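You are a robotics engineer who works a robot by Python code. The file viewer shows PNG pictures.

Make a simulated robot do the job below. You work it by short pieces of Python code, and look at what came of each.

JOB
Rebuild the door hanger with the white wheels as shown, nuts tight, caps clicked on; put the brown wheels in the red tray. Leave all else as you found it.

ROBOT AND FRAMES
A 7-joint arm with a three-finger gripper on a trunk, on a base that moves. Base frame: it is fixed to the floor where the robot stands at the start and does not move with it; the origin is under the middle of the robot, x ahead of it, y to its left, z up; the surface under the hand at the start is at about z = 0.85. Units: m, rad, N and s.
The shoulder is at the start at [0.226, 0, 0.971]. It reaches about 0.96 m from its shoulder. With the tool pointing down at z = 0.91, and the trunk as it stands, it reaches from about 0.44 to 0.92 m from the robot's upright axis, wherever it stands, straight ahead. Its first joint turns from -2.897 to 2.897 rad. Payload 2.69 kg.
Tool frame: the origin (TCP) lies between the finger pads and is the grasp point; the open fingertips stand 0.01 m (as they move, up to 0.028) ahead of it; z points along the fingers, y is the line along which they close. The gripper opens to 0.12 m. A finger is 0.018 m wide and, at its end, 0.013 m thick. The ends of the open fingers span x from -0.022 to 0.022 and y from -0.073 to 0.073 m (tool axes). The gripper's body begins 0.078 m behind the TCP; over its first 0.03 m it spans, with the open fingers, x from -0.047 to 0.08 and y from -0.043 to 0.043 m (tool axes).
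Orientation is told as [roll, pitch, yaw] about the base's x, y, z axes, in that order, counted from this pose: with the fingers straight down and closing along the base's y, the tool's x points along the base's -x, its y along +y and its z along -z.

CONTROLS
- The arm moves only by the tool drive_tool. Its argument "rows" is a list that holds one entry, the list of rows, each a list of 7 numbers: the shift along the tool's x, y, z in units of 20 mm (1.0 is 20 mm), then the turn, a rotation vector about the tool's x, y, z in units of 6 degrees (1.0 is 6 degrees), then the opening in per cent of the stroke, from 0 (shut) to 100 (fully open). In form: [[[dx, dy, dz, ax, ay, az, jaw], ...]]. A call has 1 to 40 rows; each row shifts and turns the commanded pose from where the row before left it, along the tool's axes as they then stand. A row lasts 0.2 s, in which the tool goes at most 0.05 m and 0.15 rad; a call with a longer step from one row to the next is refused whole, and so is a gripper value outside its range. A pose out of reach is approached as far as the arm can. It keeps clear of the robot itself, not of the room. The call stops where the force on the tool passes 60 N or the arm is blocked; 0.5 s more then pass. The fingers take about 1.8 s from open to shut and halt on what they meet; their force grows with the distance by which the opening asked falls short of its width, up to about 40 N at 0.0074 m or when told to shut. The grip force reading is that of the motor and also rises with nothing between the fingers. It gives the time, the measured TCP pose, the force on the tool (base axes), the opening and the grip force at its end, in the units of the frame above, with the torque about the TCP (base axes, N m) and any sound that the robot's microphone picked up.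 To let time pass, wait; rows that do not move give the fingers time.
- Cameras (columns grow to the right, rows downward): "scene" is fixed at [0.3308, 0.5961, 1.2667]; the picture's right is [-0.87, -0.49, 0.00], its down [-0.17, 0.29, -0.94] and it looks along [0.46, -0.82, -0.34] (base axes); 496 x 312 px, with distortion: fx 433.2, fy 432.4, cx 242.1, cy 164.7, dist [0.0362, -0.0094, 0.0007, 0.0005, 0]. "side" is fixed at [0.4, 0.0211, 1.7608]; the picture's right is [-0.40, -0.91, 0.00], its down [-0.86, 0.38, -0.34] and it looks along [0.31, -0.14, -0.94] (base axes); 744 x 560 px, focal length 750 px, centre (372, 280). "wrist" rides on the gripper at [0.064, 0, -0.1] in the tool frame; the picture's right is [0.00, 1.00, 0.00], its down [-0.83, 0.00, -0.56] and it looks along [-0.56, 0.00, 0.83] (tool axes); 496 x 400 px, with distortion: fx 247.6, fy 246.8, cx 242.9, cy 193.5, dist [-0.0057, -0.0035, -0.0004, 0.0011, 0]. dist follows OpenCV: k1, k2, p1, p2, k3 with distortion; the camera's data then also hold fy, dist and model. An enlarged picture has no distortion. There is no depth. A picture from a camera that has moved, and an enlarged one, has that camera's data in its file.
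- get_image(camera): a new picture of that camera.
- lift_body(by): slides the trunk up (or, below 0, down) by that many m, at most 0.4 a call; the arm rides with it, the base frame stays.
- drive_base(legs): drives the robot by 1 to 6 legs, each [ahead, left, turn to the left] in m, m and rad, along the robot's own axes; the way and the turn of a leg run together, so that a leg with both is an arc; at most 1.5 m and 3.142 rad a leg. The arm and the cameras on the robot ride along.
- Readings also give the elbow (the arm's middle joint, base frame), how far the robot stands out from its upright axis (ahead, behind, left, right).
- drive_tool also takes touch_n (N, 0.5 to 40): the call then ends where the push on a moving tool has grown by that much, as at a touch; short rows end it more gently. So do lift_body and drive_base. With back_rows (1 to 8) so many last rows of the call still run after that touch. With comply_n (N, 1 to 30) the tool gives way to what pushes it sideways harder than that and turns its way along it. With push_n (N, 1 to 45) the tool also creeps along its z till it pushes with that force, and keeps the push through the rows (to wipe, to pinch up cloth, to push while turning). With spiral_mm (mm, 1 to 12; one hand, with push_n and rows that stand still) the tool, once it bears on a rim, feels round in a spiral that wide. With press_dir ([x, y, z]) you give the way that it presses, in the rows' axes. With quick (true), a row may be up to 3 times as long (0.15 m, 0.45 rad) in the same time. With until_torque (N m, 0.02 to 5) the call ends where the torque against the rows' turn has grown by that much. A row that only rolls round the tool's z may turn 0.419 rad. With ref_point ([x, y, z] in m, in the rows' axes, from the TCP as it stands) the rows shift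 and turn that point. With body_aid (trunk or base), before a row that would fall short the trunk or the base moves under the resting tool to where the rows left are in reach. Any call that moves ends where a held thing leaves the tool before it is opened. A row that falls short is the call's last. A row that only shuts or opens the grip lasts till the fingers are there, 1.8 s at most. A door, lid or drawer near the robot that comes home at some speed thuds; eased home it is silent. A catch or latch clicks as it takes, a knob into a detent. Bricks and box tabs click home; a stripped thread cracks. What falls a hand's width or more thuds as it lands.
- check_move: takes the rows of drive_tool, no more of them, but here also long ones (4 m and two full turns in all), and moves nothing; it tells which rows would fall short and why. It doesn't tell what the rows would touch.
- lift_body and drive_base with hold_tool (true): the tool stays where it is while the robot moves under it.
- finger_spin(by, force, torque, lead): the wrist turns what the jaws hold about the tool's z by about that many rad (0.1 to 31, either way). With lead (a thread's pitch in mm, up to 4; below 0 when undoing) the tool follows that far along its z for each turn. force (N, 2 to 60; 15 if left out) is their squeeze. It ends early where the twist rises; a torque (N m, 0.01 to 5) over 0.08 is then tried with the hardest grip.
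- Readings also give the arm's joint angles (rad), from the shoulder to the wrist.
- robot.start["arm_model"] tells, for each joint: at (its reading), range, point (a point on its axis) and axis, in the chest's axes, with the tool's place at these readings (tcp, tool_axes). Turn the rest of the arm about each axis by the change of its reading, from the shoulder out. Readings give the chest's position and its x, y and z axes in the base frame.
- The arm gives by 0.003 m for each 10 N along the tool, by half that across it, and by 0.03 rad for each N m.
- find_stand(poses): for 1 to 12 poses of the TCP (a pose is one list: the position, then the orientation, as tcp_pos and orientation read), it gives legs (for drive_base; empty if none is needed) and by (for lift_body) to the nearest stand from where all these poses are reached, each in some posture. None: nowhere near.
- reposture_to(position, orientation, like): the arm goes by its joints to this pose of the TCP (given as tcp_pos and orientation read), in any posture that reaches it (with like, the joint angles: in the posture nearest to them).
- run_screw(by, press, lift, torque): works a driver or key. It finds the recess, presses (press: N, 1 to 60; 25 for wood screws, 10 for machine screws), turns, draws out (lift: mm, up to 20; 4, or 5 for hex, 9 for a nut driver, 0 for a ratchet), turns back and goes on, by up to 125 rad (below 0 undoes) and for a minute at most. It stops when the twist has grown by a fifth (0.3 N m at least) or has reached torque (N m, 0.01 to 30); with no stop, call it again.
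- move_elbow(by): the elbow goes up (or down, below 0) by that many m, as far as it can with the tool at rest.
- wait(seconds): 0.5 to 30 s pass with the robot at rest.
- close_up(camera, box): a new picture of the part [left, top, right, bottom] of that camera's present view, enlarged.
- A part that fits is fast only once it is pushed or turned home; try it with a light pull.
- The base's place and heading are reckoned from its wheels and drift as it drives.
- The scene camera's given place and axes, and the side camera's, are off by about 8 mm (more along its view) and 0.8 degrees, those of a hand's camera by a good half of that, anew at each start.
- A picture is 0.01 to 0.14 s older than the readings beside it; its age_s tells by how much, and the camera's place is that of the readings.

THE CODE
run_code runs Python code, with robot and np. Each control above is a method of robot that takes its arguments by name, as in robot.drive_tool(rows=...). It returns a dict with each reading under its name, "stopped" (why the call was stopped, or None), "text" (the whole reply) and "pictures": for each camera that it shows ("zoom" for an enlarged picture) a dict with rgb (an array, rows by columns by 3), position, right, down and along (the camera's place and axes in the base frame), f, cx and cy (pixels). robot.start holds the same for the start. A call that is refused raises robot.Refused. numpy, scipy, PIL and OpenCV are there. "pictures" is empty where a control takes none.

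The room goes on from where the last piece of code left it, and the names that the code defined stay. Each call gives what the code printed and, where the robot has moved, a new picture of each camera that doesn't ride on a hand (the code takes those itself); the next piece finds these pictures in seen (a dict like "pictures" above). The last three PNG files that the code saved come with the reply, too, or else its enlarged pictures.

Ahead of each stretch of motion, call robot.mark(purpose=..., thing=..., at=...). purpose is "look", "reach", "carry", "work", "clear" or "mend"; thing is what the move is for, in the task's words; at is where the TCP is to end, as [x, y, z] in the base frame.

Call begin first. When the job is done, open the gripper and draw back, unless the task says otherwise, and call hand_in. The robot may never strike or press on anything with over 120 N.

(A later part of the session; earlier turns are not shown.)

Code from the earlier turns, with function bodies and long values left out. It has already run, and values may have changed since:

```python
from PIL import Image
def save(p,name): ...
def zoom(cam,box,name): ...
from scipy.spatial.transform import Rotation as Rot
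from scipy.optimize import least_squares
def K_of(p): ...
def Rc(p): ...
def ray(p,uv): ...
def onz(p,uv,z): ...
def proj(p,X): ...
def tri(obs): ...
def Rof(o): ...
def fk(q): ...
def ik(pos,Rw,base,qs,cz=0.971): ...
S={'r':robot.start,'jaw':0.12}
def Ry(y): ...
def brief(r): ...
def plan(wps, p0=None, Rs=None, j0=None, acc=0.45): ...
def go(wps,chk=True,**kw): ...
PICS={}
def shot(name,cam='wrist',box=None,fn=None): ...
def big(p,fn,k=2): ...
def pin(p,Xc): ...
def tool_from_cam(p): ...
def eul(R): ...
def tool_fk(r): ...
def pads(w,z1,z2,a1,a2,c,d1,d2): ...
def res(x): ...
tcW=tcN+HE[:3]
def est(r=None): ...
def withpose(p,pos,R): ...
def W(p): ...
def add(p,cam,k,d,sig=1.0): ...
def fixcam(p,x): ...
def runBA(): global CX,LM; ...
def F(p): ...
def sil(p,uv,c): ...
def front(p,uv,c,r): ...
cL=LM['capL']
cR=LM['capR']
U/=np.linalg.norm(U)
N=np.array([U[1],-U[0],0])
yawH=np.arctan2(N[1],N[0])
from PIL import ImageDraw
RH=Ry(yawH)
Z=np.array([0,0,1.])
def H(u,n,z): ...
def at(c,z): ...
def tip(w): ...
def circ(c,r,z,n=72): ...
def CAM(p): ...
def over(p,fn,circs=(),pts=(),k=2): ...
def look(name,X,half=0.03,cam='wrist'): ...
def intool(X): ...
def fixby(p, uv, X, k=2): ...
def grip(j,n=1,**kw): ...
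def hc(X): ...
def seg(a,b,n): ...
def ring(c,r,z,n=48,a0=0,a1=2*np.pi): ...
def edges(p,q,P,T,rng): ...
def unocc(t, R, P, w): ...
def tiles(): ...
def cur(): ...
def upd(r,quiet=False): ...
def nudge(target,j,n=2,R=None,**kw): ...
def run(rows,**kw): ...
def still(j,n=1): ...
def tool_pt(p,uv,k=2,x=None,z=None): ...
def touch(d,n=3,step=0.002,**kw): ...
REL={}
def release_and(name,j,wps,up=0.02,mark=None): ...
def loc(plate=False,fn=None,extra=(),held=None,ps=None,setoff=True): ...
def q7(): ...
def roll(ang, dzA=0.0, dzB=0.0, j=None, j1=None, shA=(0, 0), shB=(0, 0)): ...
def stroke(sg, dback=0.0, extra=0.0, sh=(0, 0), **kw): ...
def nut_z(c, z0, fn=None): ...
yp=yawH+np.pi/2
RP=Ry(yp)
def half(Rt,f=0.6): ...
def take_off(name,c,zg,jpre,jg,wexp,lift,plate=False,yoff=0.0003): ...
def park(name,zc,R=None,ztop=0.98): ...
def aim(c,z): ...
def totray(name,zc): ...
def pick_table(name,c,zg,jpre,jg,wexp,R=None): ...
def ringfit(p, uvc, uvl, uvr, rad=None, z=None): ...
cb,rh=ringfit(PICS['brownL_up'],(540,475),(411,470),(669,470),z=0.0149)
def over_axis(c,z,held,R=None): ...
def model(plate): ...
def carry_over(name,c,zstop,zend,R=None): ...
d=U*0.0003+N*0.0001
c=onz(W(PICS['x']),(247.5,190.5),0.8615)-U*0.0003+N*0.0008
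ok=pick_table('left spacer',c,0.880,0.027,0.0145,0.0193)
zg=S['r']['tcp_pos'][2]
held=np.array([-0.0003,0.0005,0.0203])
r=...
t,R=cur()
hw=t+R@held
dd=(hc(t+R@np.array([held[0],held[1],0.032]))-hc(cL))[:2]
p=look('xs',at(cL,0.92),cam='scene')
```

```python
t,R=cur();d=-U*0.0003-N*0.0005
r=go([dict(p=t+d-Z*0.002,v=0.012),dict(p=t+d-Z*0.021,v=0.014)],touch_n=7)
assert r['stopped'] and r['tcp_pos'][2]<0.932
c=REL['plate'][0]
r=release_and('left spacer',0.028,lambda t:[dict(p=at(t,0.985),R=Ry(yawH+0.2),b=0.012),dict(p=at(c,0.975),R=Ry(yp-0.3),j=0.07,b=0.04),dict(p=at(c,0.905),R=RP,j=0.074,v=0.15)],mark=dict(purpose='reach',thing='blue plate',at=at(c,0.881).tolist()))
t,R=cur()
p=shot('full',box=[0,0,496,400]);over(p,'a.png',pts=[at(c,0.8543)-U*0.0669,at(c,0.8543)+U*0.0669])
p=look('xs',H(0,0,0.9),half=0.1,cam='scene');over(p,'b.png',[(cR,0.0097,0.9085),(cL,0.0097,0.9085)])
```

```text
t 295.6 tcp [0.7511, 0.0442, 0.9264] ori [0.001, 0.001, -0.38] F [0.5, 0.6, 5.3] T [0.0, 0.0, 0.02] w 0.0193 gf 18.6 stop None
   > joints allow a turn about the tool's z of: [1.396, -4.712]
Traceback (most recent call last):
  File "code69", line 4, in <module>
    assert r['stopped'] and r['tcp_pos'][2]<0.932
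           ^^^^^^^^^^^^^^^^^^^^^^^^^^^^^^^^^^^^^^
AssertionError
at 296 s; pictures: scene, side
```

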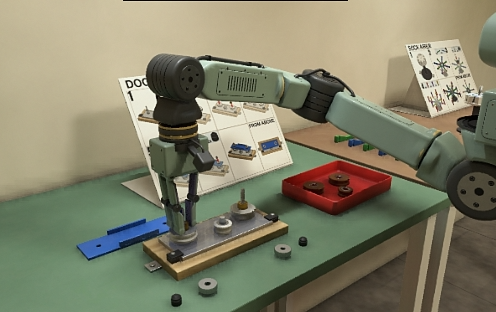

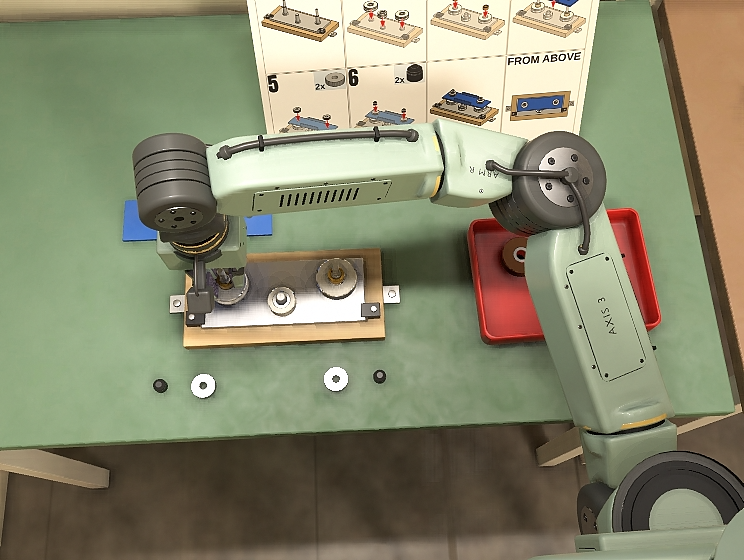

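```python
c=REL['plate'][0]
robot.mark(purpose='clear',thing='left spacer',at=at(cL,0.985).tolist())
run([[0,0,-0.08,0,0,0,0.019/0.12*100]]+still(0.028))
robot.mark(purpose='reach',thing='blue plate',at=at(c,0.881).tolist())
t,R=cur()
r=go([dict(p=t+Z*0.02,v=0.1),dict(p=at(t,0.985),R=Ry(yawH+0.2),b=0.012),dict(p=at(c,0.975),R=Ry(yp-0.3),j=0.07,b=0.04),dict(p=at(c,0.905),R=RP,j=0.074,v=0.15)])
p=shot('full',box=[0,0,496,400]);over(p,'a.png',pts=[at(c,0.8543)-U*0.0669,at(c,0.8543)+U*0.0669])
p=look('xs',H(0,0,0.9),half=0.1,cam='scene');over(p,'b.png',[(cR,0.0097,0.9085),(cL,0.0097,0.9085)])
p=look('ph',at(c,0.8543)-U*0.0669,half=0.02);over(p,'c.png',[(c-U*0.0669,0.0045,0.8543)])
```

```text
t 296.3 tcp [0.7516, 0.0434, 0.9244] ori [0.001, 0.001, -0.38] F [0.0, 0.3, -0.1] T [-0.02, 0.02, 0.01] w 0.0284 gf 0.1 stop None
   > joints allow a turn about the tool's z of: [1.396, -4.712]
t 299.8 tcp [0.8661, 0.0452, 0.9049] ori [0.002, 0.001, 1.193] F [-0.3, 0.0, 0.3] T [0.02, -0.04, -0.02] w 0.0732 gf 0.1 stop None
   > joints allow a turn about the tool's z of: [3.142, -2.793]
at 300 s; pictures: scene, side, a.png, b.png, c.png
```

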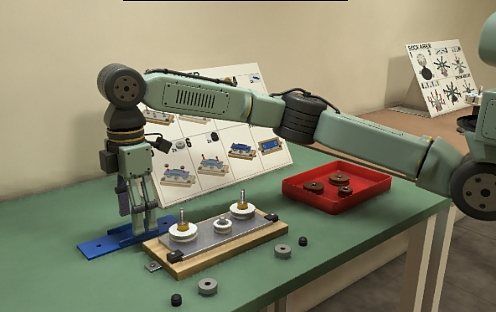

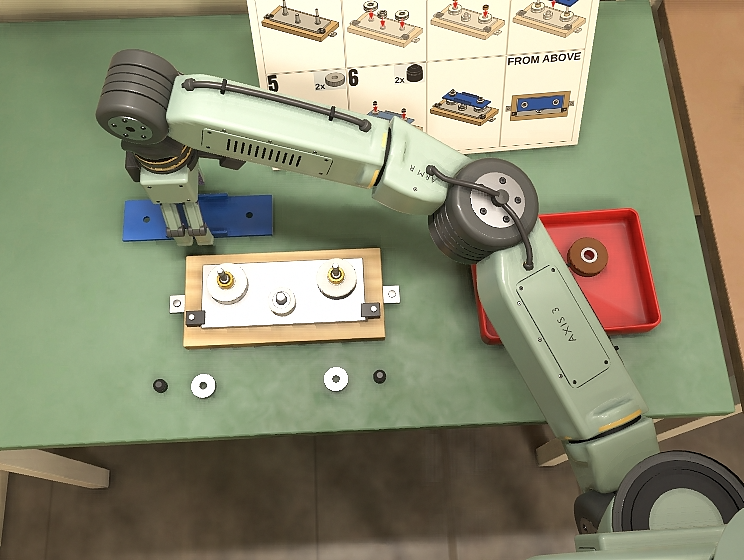

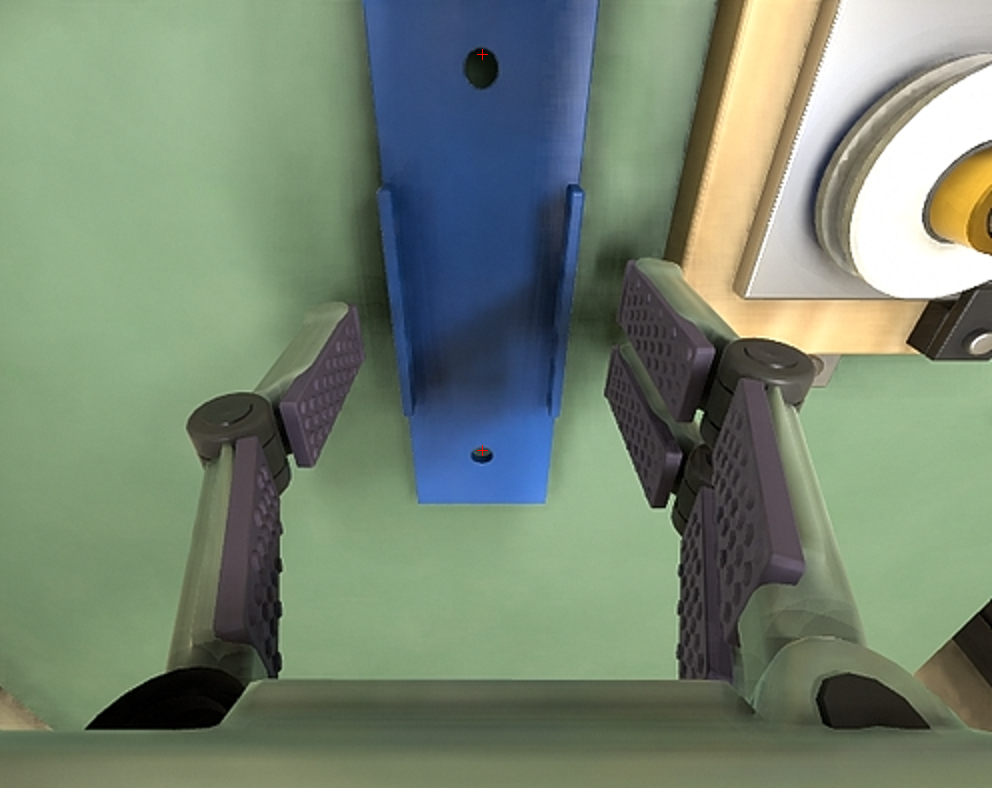

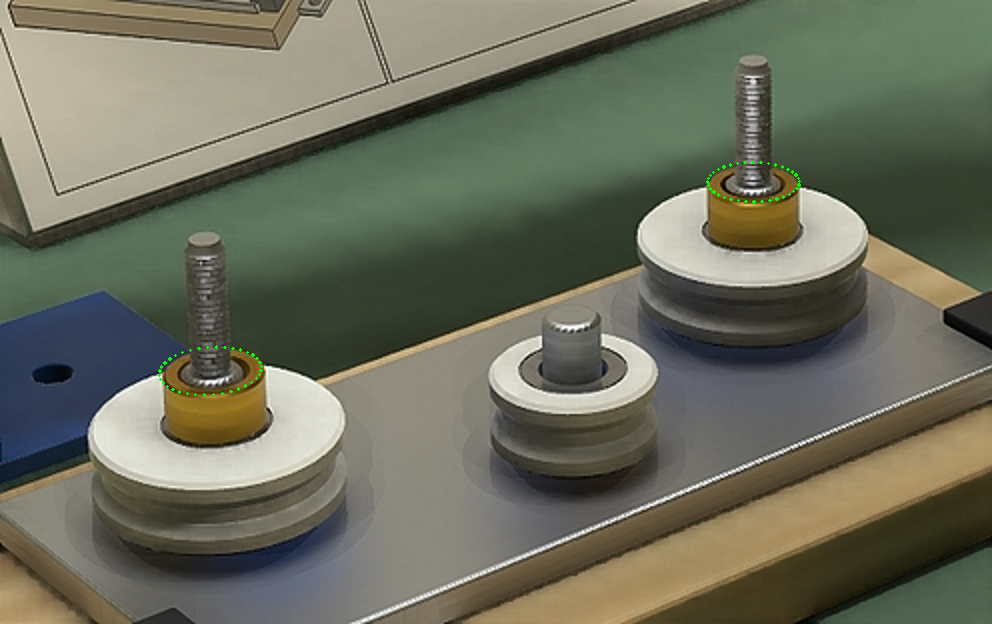

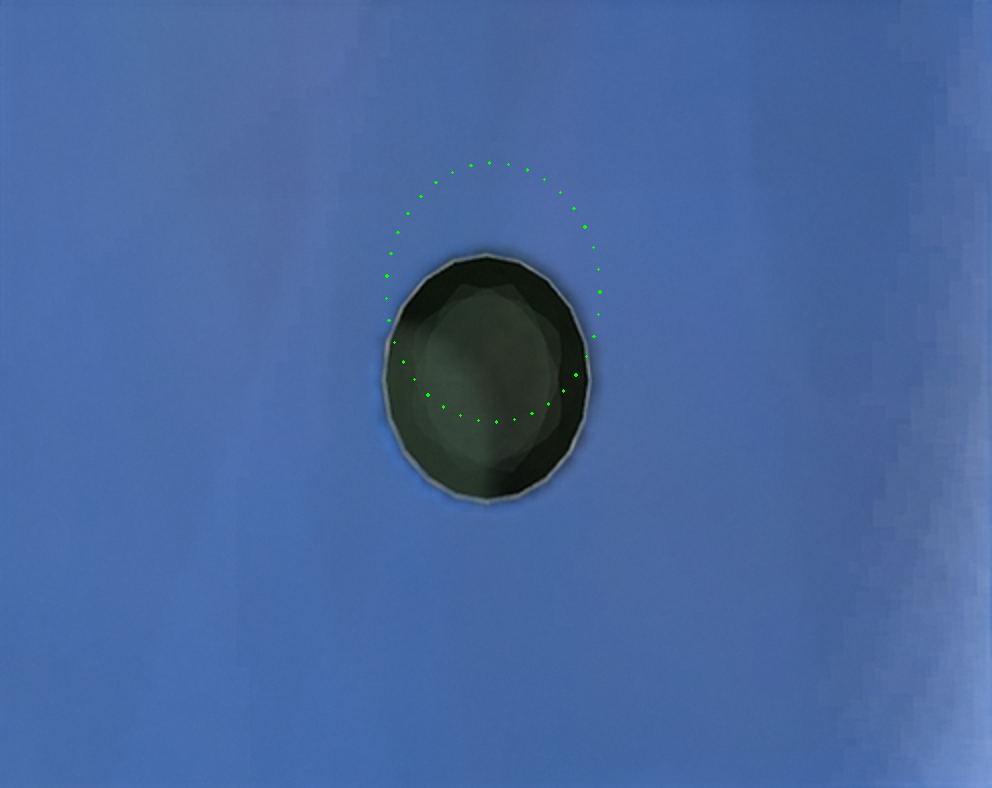

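```python
hR=onz(W(PICS['ph']),(243.5,189.5),0.8543);hL=onz(W(PICS['full']),(240.8,228),0.8543);print(hc(hR),hc(hL),np.linalg.norm(hR-hL))
dirn=(hL-hR)/np.linalg.norm(hL-hR);c=hR+dirn*0.0669
ok=pick_table('blue plate',c,0.8805,0.066,0.050,0.058,R=Ry(np.arctan2(dirn[1],dirn[0])));print(ok);assert ok
robot.mark(purpose='carry',thing='blue plate onto the studs',at=H(0,0,0.94).tolist())
t,R=cur();tg=H(0,-0.0008,0)
r=go([dict(p=at(t,0.995),b=0.04),dict(p=at(tg,0.998),R=half(RP),b=0.018),dict(p=at(tg,0.974),v=0.06)])
p=look('pR',at(cR,0.94),half=0.02);over(p,'a.png',[(cR,0.003,0.9367)])
p=look('pS',H(0,0,0.935),half=0.085,cam='scene');over(p,'b.png')
p=look('pD',at(cL,0.94),cam='side');over(p,'c.png',k=1)
look('pD2',at(cR,0.94),cam='side');shot('pF',box=[0,0,496,400]);
```

```text
[0.0466 0.1072 0.8543] [0.1807 0.1073 0.8543] 0.1340841785725122
t 301.7 tcp [0.8695, 0.0492, 0.882] ori [0.002, 0.001, 1.193] F [-1.0, -1.4, 1.3] T [0.2, -0.13, 0.06] w 0.0581 gf 38.9 stop None
   > joints allow a turn about the tool's z of: [3.142, -2.793]
True
t 304.3 tcp [0.726, -0.0186, 0.9743] ori [0.002, 0.001, 1.193] F [-0.1, 0.7, -2.7] T [-0.01, 0.01, 0.0] w 0.0581 gf 38.8 stop None
   > joints allow a turn about the tool's z of: [2.967, -3.142]
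at 304 s; pictures: scene, side, a.png, b.png, c.png
```

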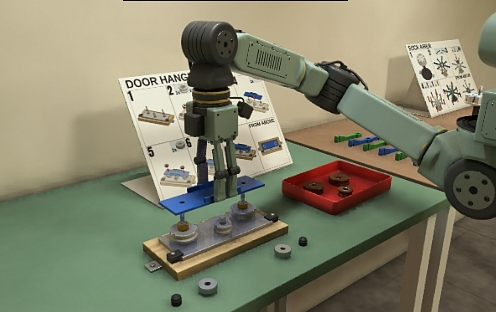

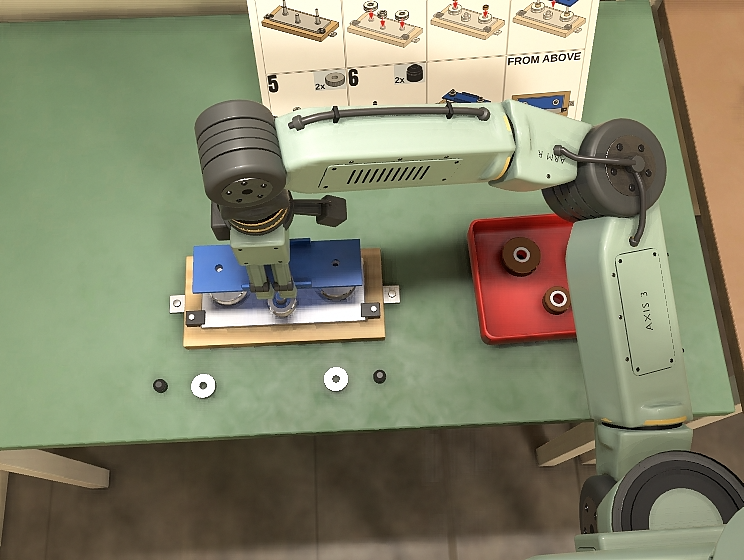

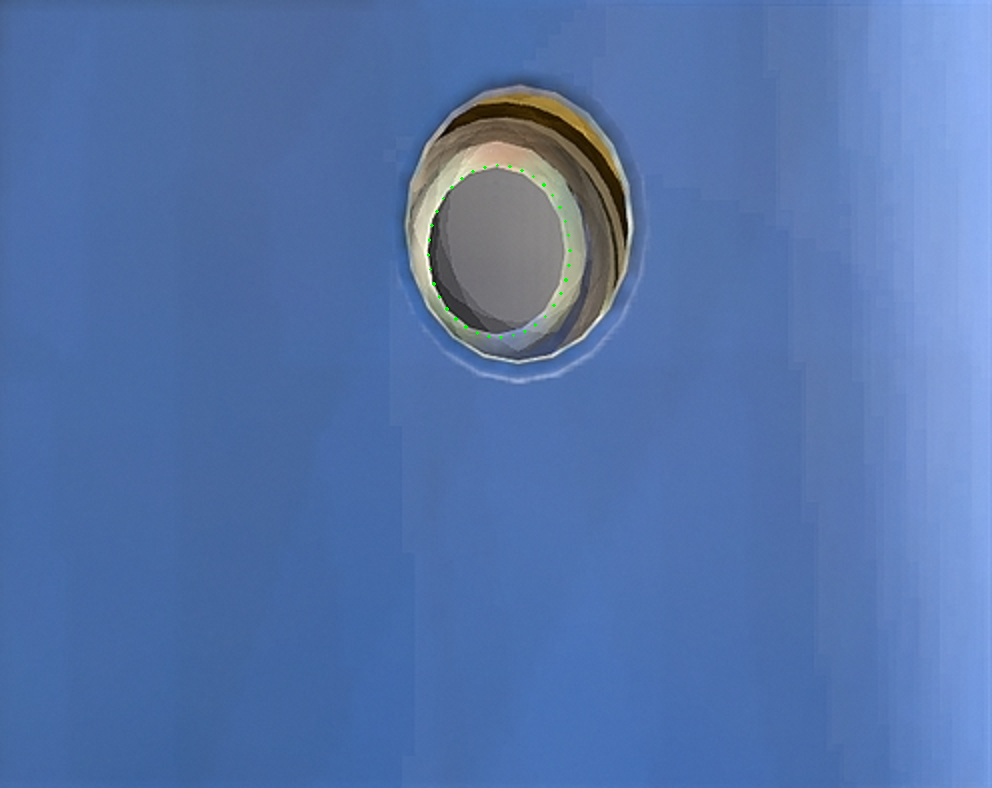

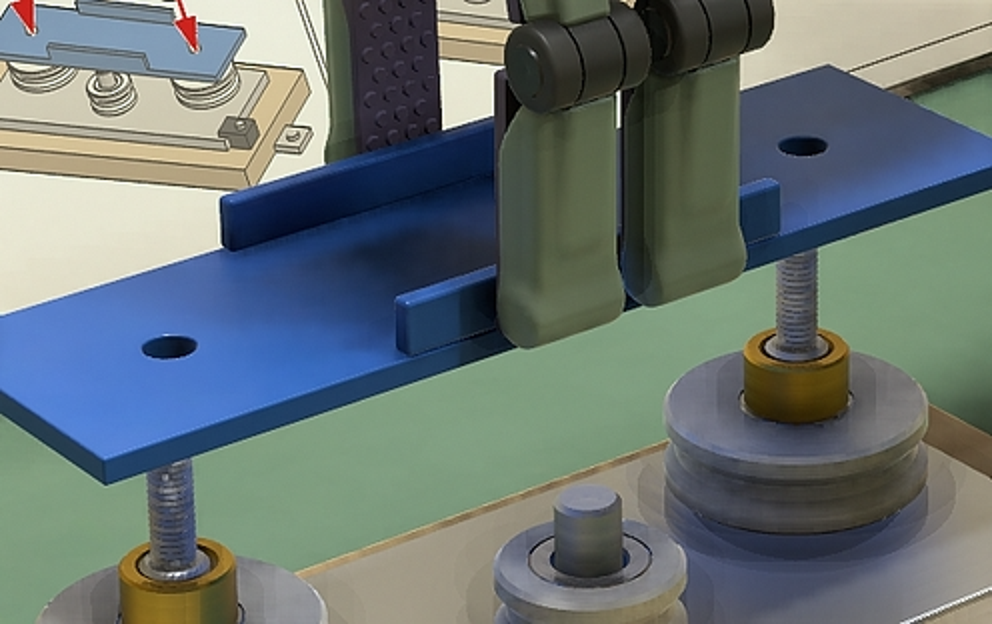

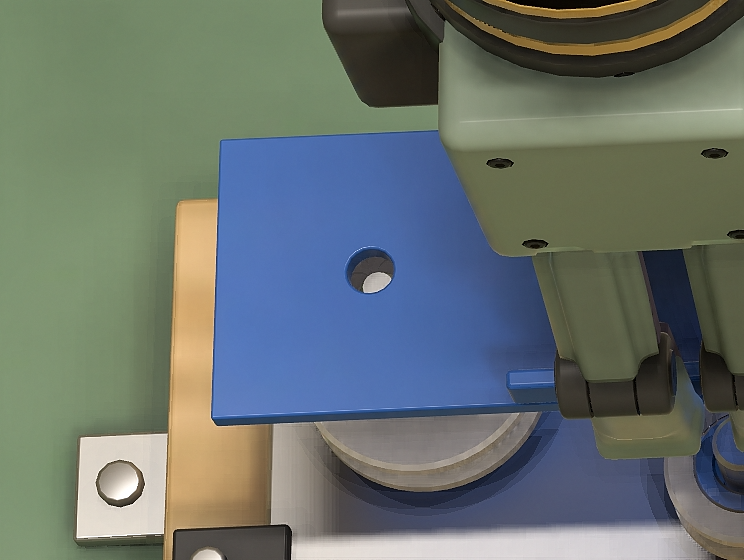

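```python
XL,e=tri([(F(PICS['pS']),(168.5/2,347/2)),(F(PICS['pD']),(370,270))]);print('hole L',hc(XL),e)
over(PICS['pD2'],'a.png',k=1)
zt=XL[2]
hR=onz(W(PICS['pR']),(259.5,113.5),zt);sR=onz(W(PICS['pR']),(248.5,126),0.9367);print('hole R - stud R',(hc(hR)-hc(sR))*1000)
print('hole R by scene',sil(F(PICS['pS']),(401,73),cR),'L',sil(F(PICS['pS']),(168.5/2,347/2),cL))
print('stud R by scene',sil(F(PICS['pS']),(797/2,290/2),cR),'L',sil(F(PICS['pS']),(171/2,500/2),cL))
print('stud L by side (pinD)',hc(onz(F(PICS['pinD']),(4,94),0.9367)))
```

```text
hole L [ 0.0663 -0.0012  0.9481] [0.0001, 0.0001]
hole R - stud R [-0.6046 -0.8446 11.3997]
hole R by scene (0.0008, 0.9481) L (0.0011, 0.9478)
stud R by scene (-0.0, 0.9195) L (0.0002, 0.9199)
stud L by side (pinD) [ 0.066  -0.0003  0.9367]
at 304 s; pictures: a.png
```

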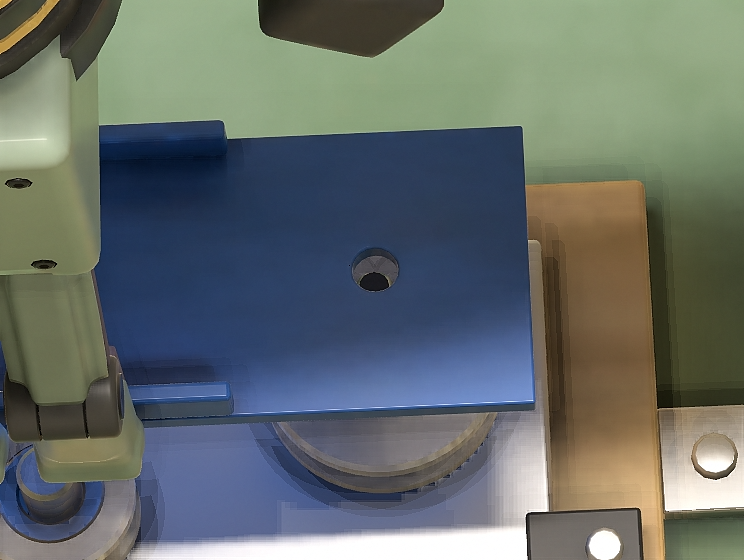

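```python
t,R=cur();d=U*0.0005+N*0.0009
r=go([dict(p=t+d-Z*0.004,v=0.015),dict(p=t+d-Z*0.013,v=0.01),dict(p=t+d-Z*0.029,v=0.022),dict(p=t+d-Z*0.040,v=0.012)],touch_n=8)
p=look('pS',H(0,0,0.915),half=0.1,cam='scene');over(p,'b.png',pts=[LM['pFL'],LM['pFR'],LM['pBL'],LM['pBR']])
```

```text
t 307.9 tcp [0.7284, -0.0158, 0.9391] ori [0.002, 0.001, 1.193] F [0.3, 0.4, 0.7] T [-0.16, 0.08, 0.01] w 0.0581 gf 39.1 stop stopped in row 15: the force on the tool changed by as much as was asked; the commanded pose now lies on the row's line, as far along as the tool got
   > joints allow a turn about the tool's z of: [2.967, -3.142]
   > stopped in row 15: the force on the tool changed by as much as was asked; the commanded pose now lies on the row's line, as far along as the tool got
at 308 s; pictures: scene, side, b.png
```

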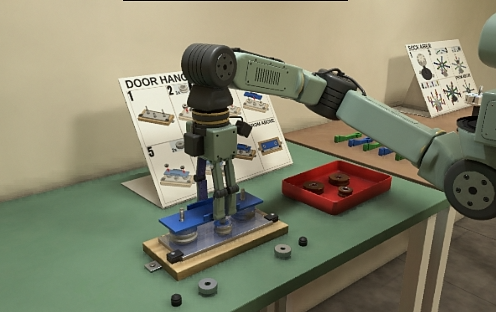

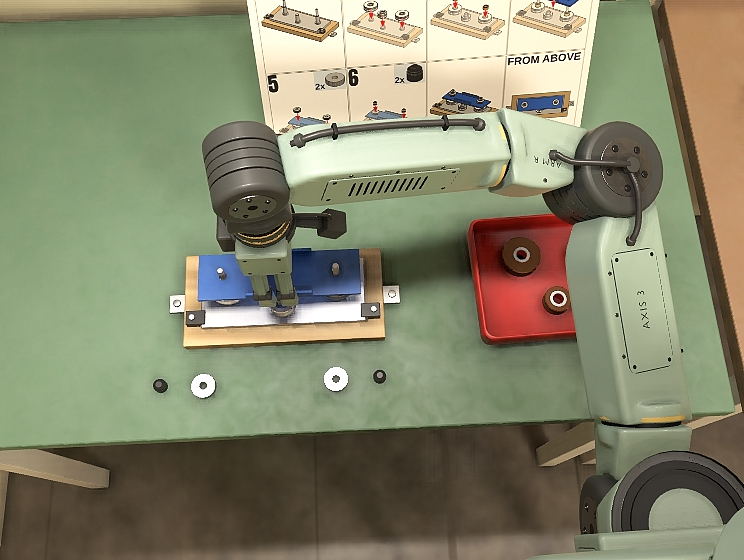

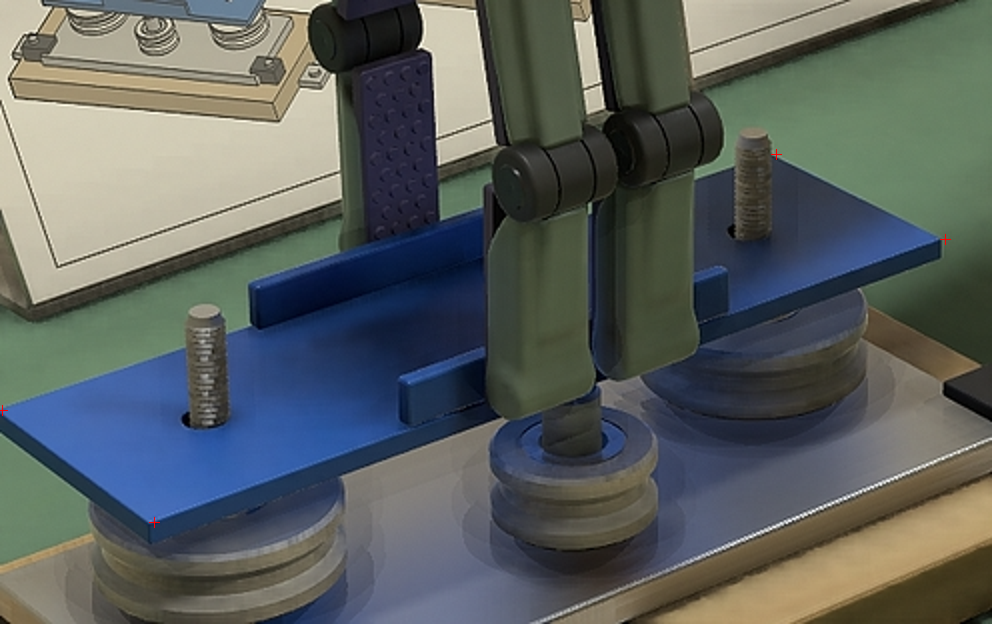

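```python
c=REL['nutR'][0]
yq=2.55
r=release_and('blue plate',0.068,lambda t:[dict(p=at(t,0.985),R=Ry(yp+0.15),b=0.015),dict(p=at(c,0.975),R=Ry(yq-0.35),j=0.046,b=0.04),dict(p=at(c,0.908),R=Ry(yq),j=0.043,v=0.15)],mark=dict(purpose='reach',thing='right nut',at=at(c,0.881).tolist()))
p=look('x',at(c,0.863),half=0.03);over(p,'a.png',[(c,0.0139,0.863),(c,0.005,0.863)]);print(intool(c))
p=look('pS',H(0.05,0,0.915),half=0.07,cam='scene');over(p,'b.png',pts=[LM['pFL'],LM['pFR'],LM['pBL'],LM['pBR']])
p=look('pD',H(0.06,0,0.915),half=0.07,cam='side');over(p,'c.png',pts=[LM['pFL'],LM['pFR'],LM['pBL'],LM['pBR']],k=1)
```

```text
t 308.9 tcp [0.7284, -0.0158, 0.9391] ori [0.002, 0.001, 1.193] F [-0.7, -0.2, 0.2] T [0.01, 0.01, 0.01] w 0.0685 gf 0.0 stop None
   > mean force: [0.15, 0.22, -0.09]
   > joints allow a turn about the tool's z of: [2.967, -3.142]
t 312.2 tcp [0.5914, -0.0294, 0.9063] ori [-0.003, 0.003, 2.547] F [-1.0, 0.3, -0.2] T [-0.04, -0.04, -0.04] w 0.0435 gf 0.4 stop None
   > joints allow a turn about the tool's z of: [3.84, -2.269]
[ 0.0023 -0.0008  0.024 ]
at 312 s; pictures: scene, side, a.png, b.png, c.png
```

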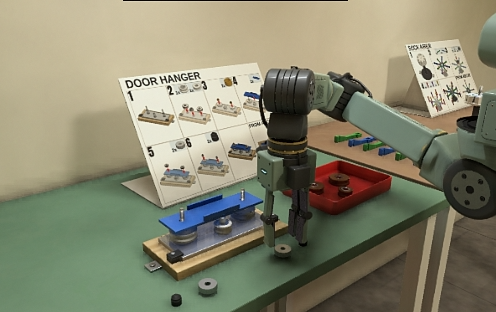

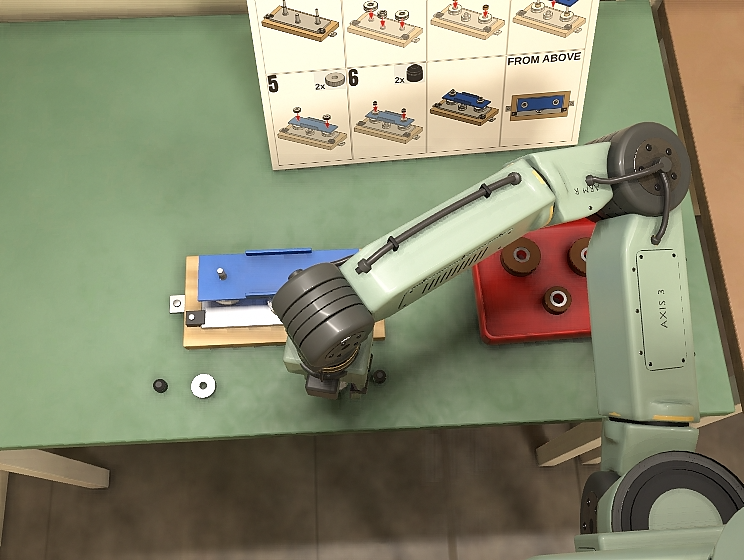

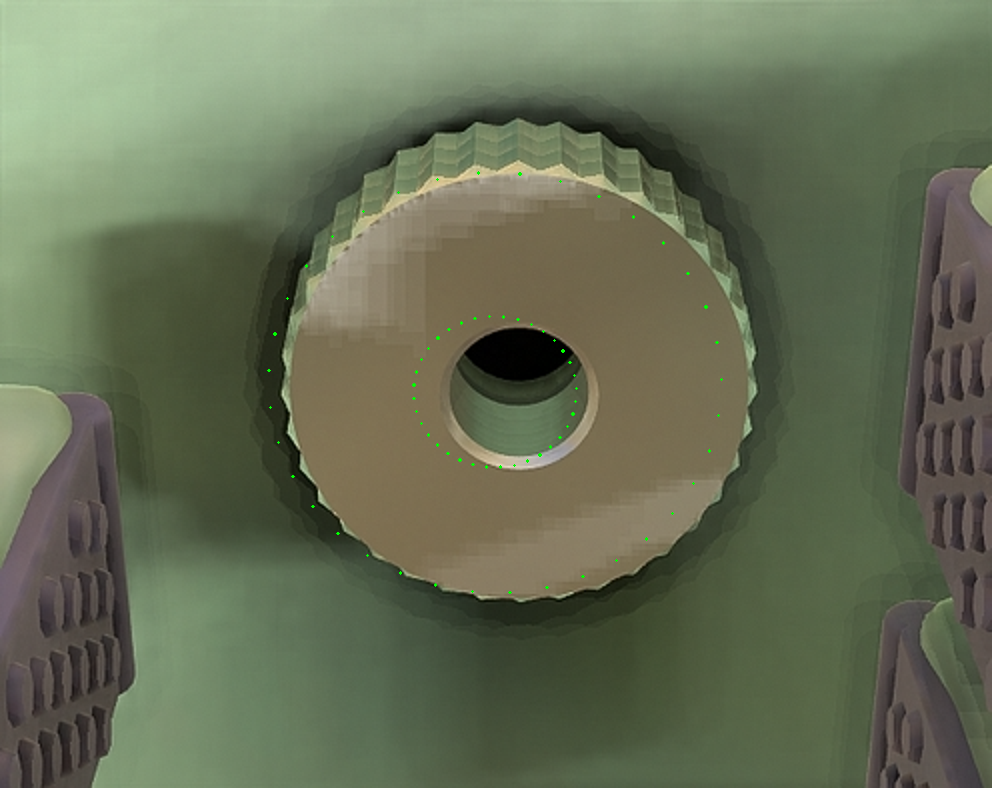

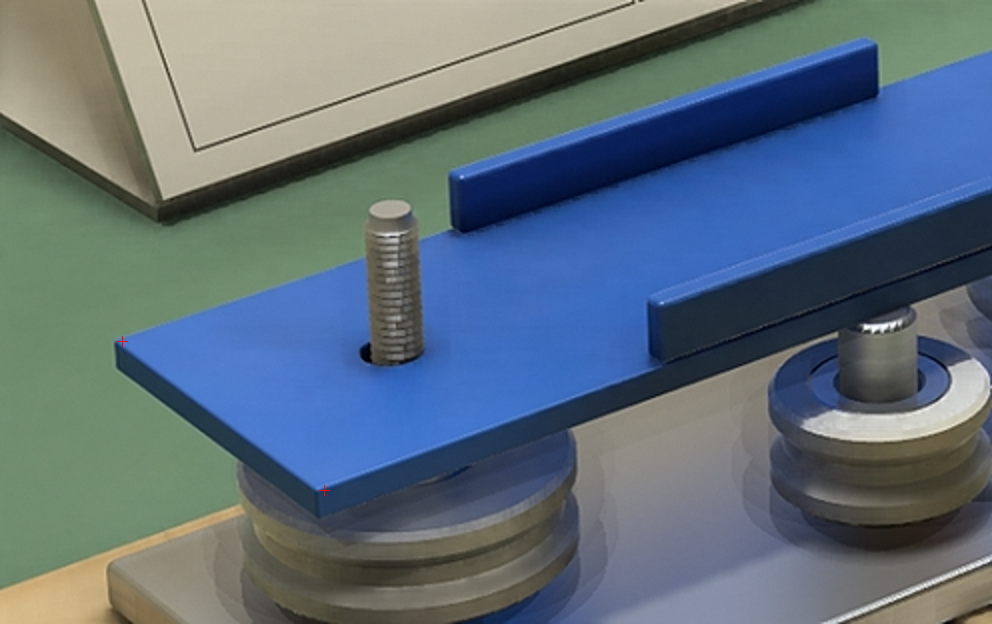

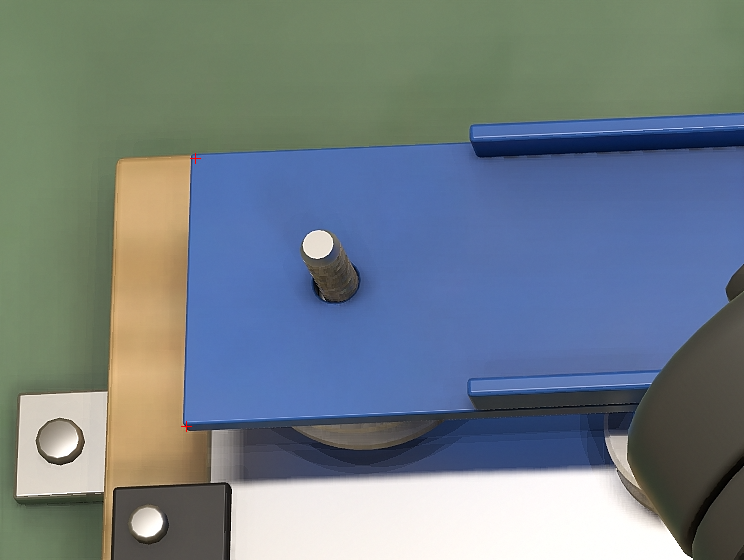

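```python
PS=np.array([0.0007,0.0003])
def model(plate):
    cam=hc(est()[0]+est()[1]@tcW);zw=0.8704;E=[]
    if cam[1]>-0.072: E+=[seg(H(-.1222,-.0701,zw),H(.1217,-.0701,zw),50)]
    if cam[0]>-0.124: E+=[seg(H(-.1222,-.0701,zw),H(-.1222,.0458,zw),30)]
    if cam[0]<0.1235: E+=[seg(H(.1217,-.0701,zw),H(.1217,.0458,zw),30)]
    if cam[1]<0.0475: E+=[seg(H(-.1222,.0458,zw),H(.1217,.0458,zw),50)]
    for sg in(-1,1):
        zc=0.8806
        E+=[seg(H(sg*.0943,-.047,zc),H(sg*.1177,-.047,zc),10)] if cam[1]>-0.047 else []
        E+=[seg(H(sg*.0943,-.0298,zc),H(sg*.1177,-.0298,zc),10)] if cam[1]<-0.03 else []
        E+=[seg(H(sg*.0943,-.0298,zc),H(sg*.0943,-.047,zc),8)]
    P=np.vstack([e[0] for e in E]);T=np.vstack([e[1] for e in E])
    if plate:
        Ph=np.array([hc(x) for x in P]);keep=np.ones(len(P),bool)
        for zz in(0.9137,0.9095,0.897):
            X=cam+(Ph-cam)*((zz-cam[2])/(Ph[:,2]-cam[2]))[:,None];keep&=~((abs(X[:,0])<0.099)&(abs(X[:,1])<0.031))
        P,T=P[keep],T[keep];zp=0.9137;a,b=PS;E=[]
        for n_,vis in((.0281,cam[1]<0.029),(-.0283,cam[1]>-0.029)):
            if vis: E+=[seg(H(-.0961+a,n_+b,zp),H(-.043+a,n_+b,zp),16),seg(H(.0961+a,n_+b,zp),H(.043+a,n_+b,zp),16)]
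        for u_,vis in((-.0961,cam[0]>-0.097),(.0961,cam[0]<0.097)):
            if vis: E+=[seg(H(u_+a,-.028,zp),H(u_+a,.028,zp),16)]
        P=np.vstack([P]+[e[0] for e in E]);T=np.vstack([T]+[e[1] for e in E])
    return P,T
_loc_src=None
def loc(plate=False,fn=None,extra=(),held=None,ps=None,setoff=True):
    ps=ps or tiles();t0,R_=est();P,T=model(plate)
    for e in extra: P=np.vstack([P,e[0]]);T=np.vstack([T,e[1]])
    ok=unocc(t0,R_,P,S['r']['width'])
    if held:
        Pt=(P-t0)@R_;X=tcW+(Pt-tcW)*((held[1]-tcW[2])/(Pt[:,2]-tcW[2]))[:,None];ok&=np.linalg.norm(X[:,:2],axis=1)>held[0]
    P,T=P[ok],T[ok];x=np.zeros(6)
    def cam(p,x): return W(dict(p,tcp=t0+x[:3],Rt=Rot.from_rotvec(x[3:]).as_matrix()@R_))
    for rng in(12,6,3):
        M=[edges(p,cam(p,x),P,T,rng) for p in ps]
        M=[(p,np.array([m[0] for m in e]),np.array([m[1] for m in e]),np.array([m[2] for m in e])) for p,e in zip(ps,M) if e]
        c=max(rng/5,0.7)
        def raw(x): return np.concatenate([((proj(cam(p,x),P[i])-uv)*nn).sum(1) for p,i,uv,nn in M])
        def res(x):
            e=raw(x);return np.r_[np.sign(e)*c*np.sqrt(np.log1p((e/c)**2)),x[:3]/0.003,x[3:]/0.0008]
        s=least_squares(res,x,x_scale=0.001);x=s.x
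    e=raw(x);print('loc d(u,n,z)mm',np.round(np.array([x[:3]@U,x[:3]@N,x[2]])*1000,2),'rot',x[3:].round(4),'n',len(e),'inl',(abs(e)<1).sum())
    if fn:
        p=shot('full',box=[0,0,496,400]);im=Image.fromarray(p['rgb'].astype(np.uint8)).resize((992,2*p['rgb'].shape[0]),Image.BICUBIC);d=ImageDraw.Draw(im)
        for u,v in proj(cam(p,x),P)*2: d.ellipse([u-1,v-1,u+1,v+1],fill=(255,0,255))
        im.save(fn)
    if setoff: S['off']=x[:3];S['roff']=x[3:]
    print('  tcp(u,n,z)',hc(t0+x[:3]),'ori',eul(Rot.from_rotvec(x[3:]).as_matrix()@R_)-[0,0,yawH])
    return x
c=onz(W(PICS['x']),(259.5,199),0.863)
ok=pick_table('right nut',c,0.882,0.036,0.024,0.029,R=Ry(yq));print(ok);assert ok
zg=S['r']['tcp_pos'][2];yT=3.86
robot.mark(purpose='carry',thing='right nut onto its stud',at=at(cR,0.951).tolist())
t,R=cur();tg=at(cR,0)
r=go([dict(p=at(t,0.995),R=Ry(yq+0.55),b=0.05),dict(p=at(tg,0.998),R=Ry(yT-0.1),b=0.018),dict(p=at(tg,0.976),R=Ry(yT),v=0.07)]);print(r['joint angles'])
loc(True,'c.png',held=(0.017,0.025))
t,R=cur();held=np.array([0,0.0003,zg+0.0007-0.863]);hw=t+R@held;print('stud in tool',intool(at(cR,0.9367)),held)
p=look('x',at(cR,0.95),half=0.03);over(p,'a.png',[(hw,0.0049,hw[2]),(hw,0.0141,hw[2]),(cR+U*PS[0]+N*PS[1],0.0045,0.9137)])
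p=look('xs',at(cR,0.94),cam='scene');over(p,'b.png',[(hw,0.0146,hw[2])])
```

```text
t 314.3 tcp [0.5913, -0.0313, 0.8821] ori [-0.003, 0.001, 2.547] F [0.0, 0.1, 0.2] T [-0.01, -0.02, -0.02] w 0.0291 gf 23.4 stop None
   > joints allow a turn about the tool's z of: [3.84, -2.269]
True
t 317.3 tcp [0.7055, -0.079, 0.9738] ori [-0.002, -0.002, -2.426] F [-0.8, 0.4, -0.5] T [0.01, 0.0, -0.03] w 0.0291 gf 22.7 stop None
   > joints allow a turn about the tool's z of: [5.585, -0.524]
[0.211, 1.878, -1.171, 1.799, 1.981, -1.868, -2.506]
loc d(u,n,z)mm [ 2.05 -0.24 -0.25] rot [-0.      0.0003 -0.0002] n 75 inl 68
  tcp(u,n,z) [-0.0626  0.0024  0.9743] ori [-0.0025 -0.002  -2.0463]
stud in tool [-0.0049 -0.0001  0.0377] [0.     0.0003 0.0198]
at 317 s; pictures: scene, side, c.png, a.png, b.png
```

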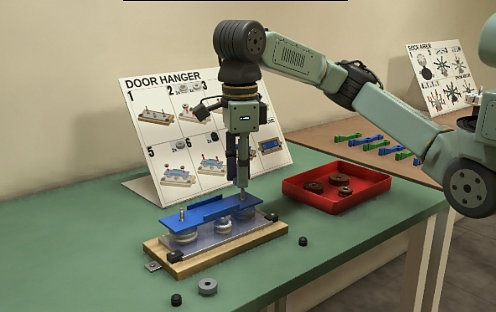

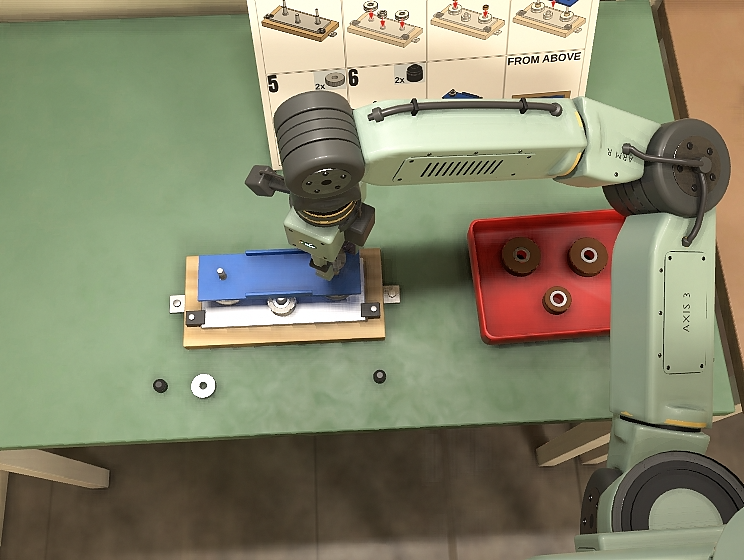

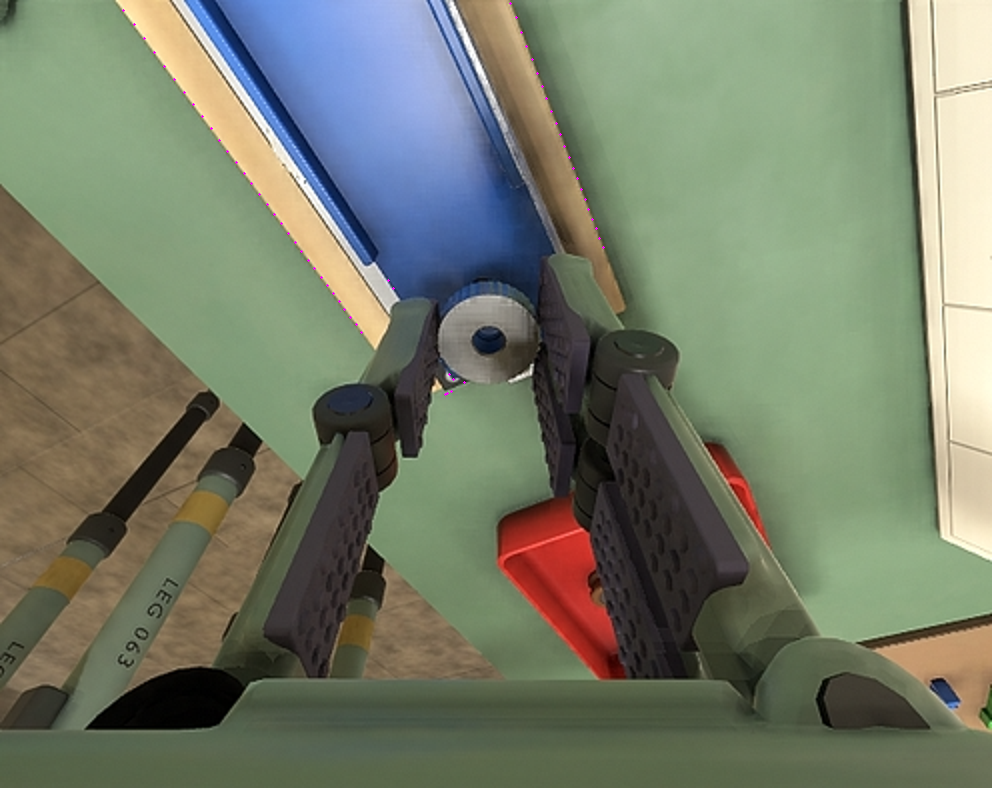

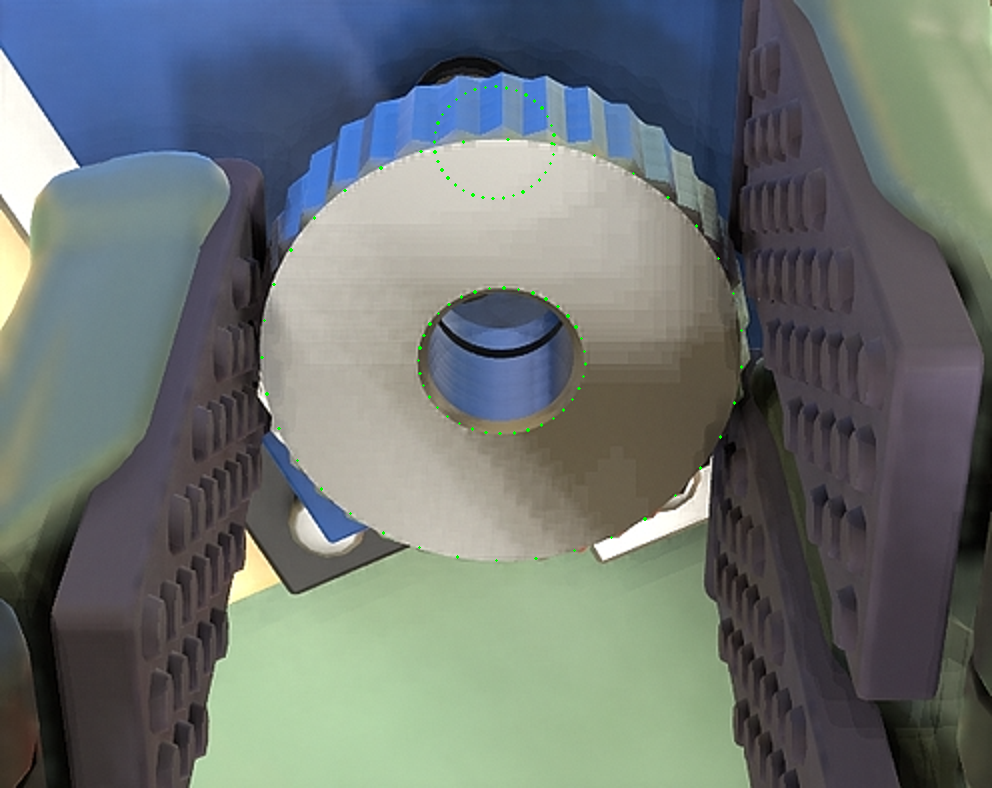

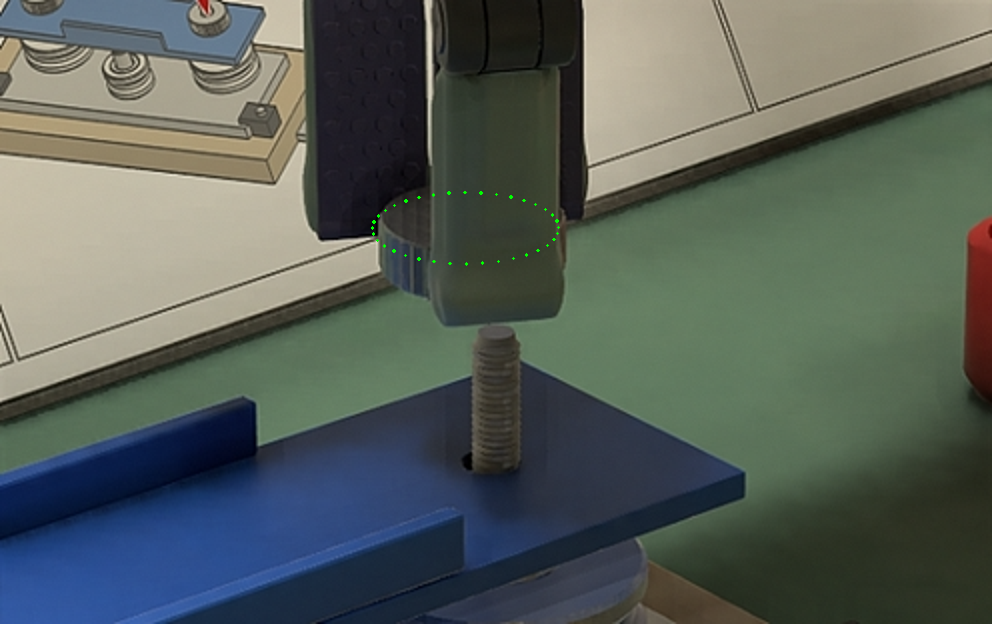

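```python
t,R=cur();d=-U*0.0023-N*0.0029
r=go([dict(p=t+d-Z*0.0015,R=half(Ry(yT)),v=0.02)])
loc(True,held=(0.017,0.025))
t,R=cur();hw=t+R@held;print('stud in tool',intool(at(cR,0.9367)),held)
p=look('x',at(cR,0.95),half=0.03);over(p,'a.png',[(hw,0.0049,hw[2]),(hw,0.0141,hw[2]),(cR+U*PS[0]+N*PS[1],0.0045,0.9137)])
p=look('xs',at(cR,0.94),cam='scene');over(p,'b.png',[(cR,0.0146,hw[2])])
p=look('xd',at(cR,0.94),cam='side');over(p,'c.png',[(cR,0.0146,hw[2]),(cR,0.0049,hw[2])],k=1)
```

```text
t 318.2 tcp [0.7022, -0.082, 0.9737] ori [-0.004, -0.002, -2.426] F [0.6, -0.3, -1.1] T [0.03, -0.01, 0.0] w 0.0291 gf 23.3 stop None
   > joints allow a turn about the tool's z of: [5.585, -0.524]
loc d(u,n,z)mm [ 0.89 -0.88 -0.18] rot [ 0.0001  0.0003 -0.0001] n 77 inl 73
  tcp(u,n,z) [-0.0672 -0.001   0.974 ] ori [-0.0035 -0.0027 -2.0462]
stud in tool [0.0008 0.0009 0.0373] [0.     0.0003 0.0198]
at 318 s; pictures: scene, side, a.png, b.png, c.png
```

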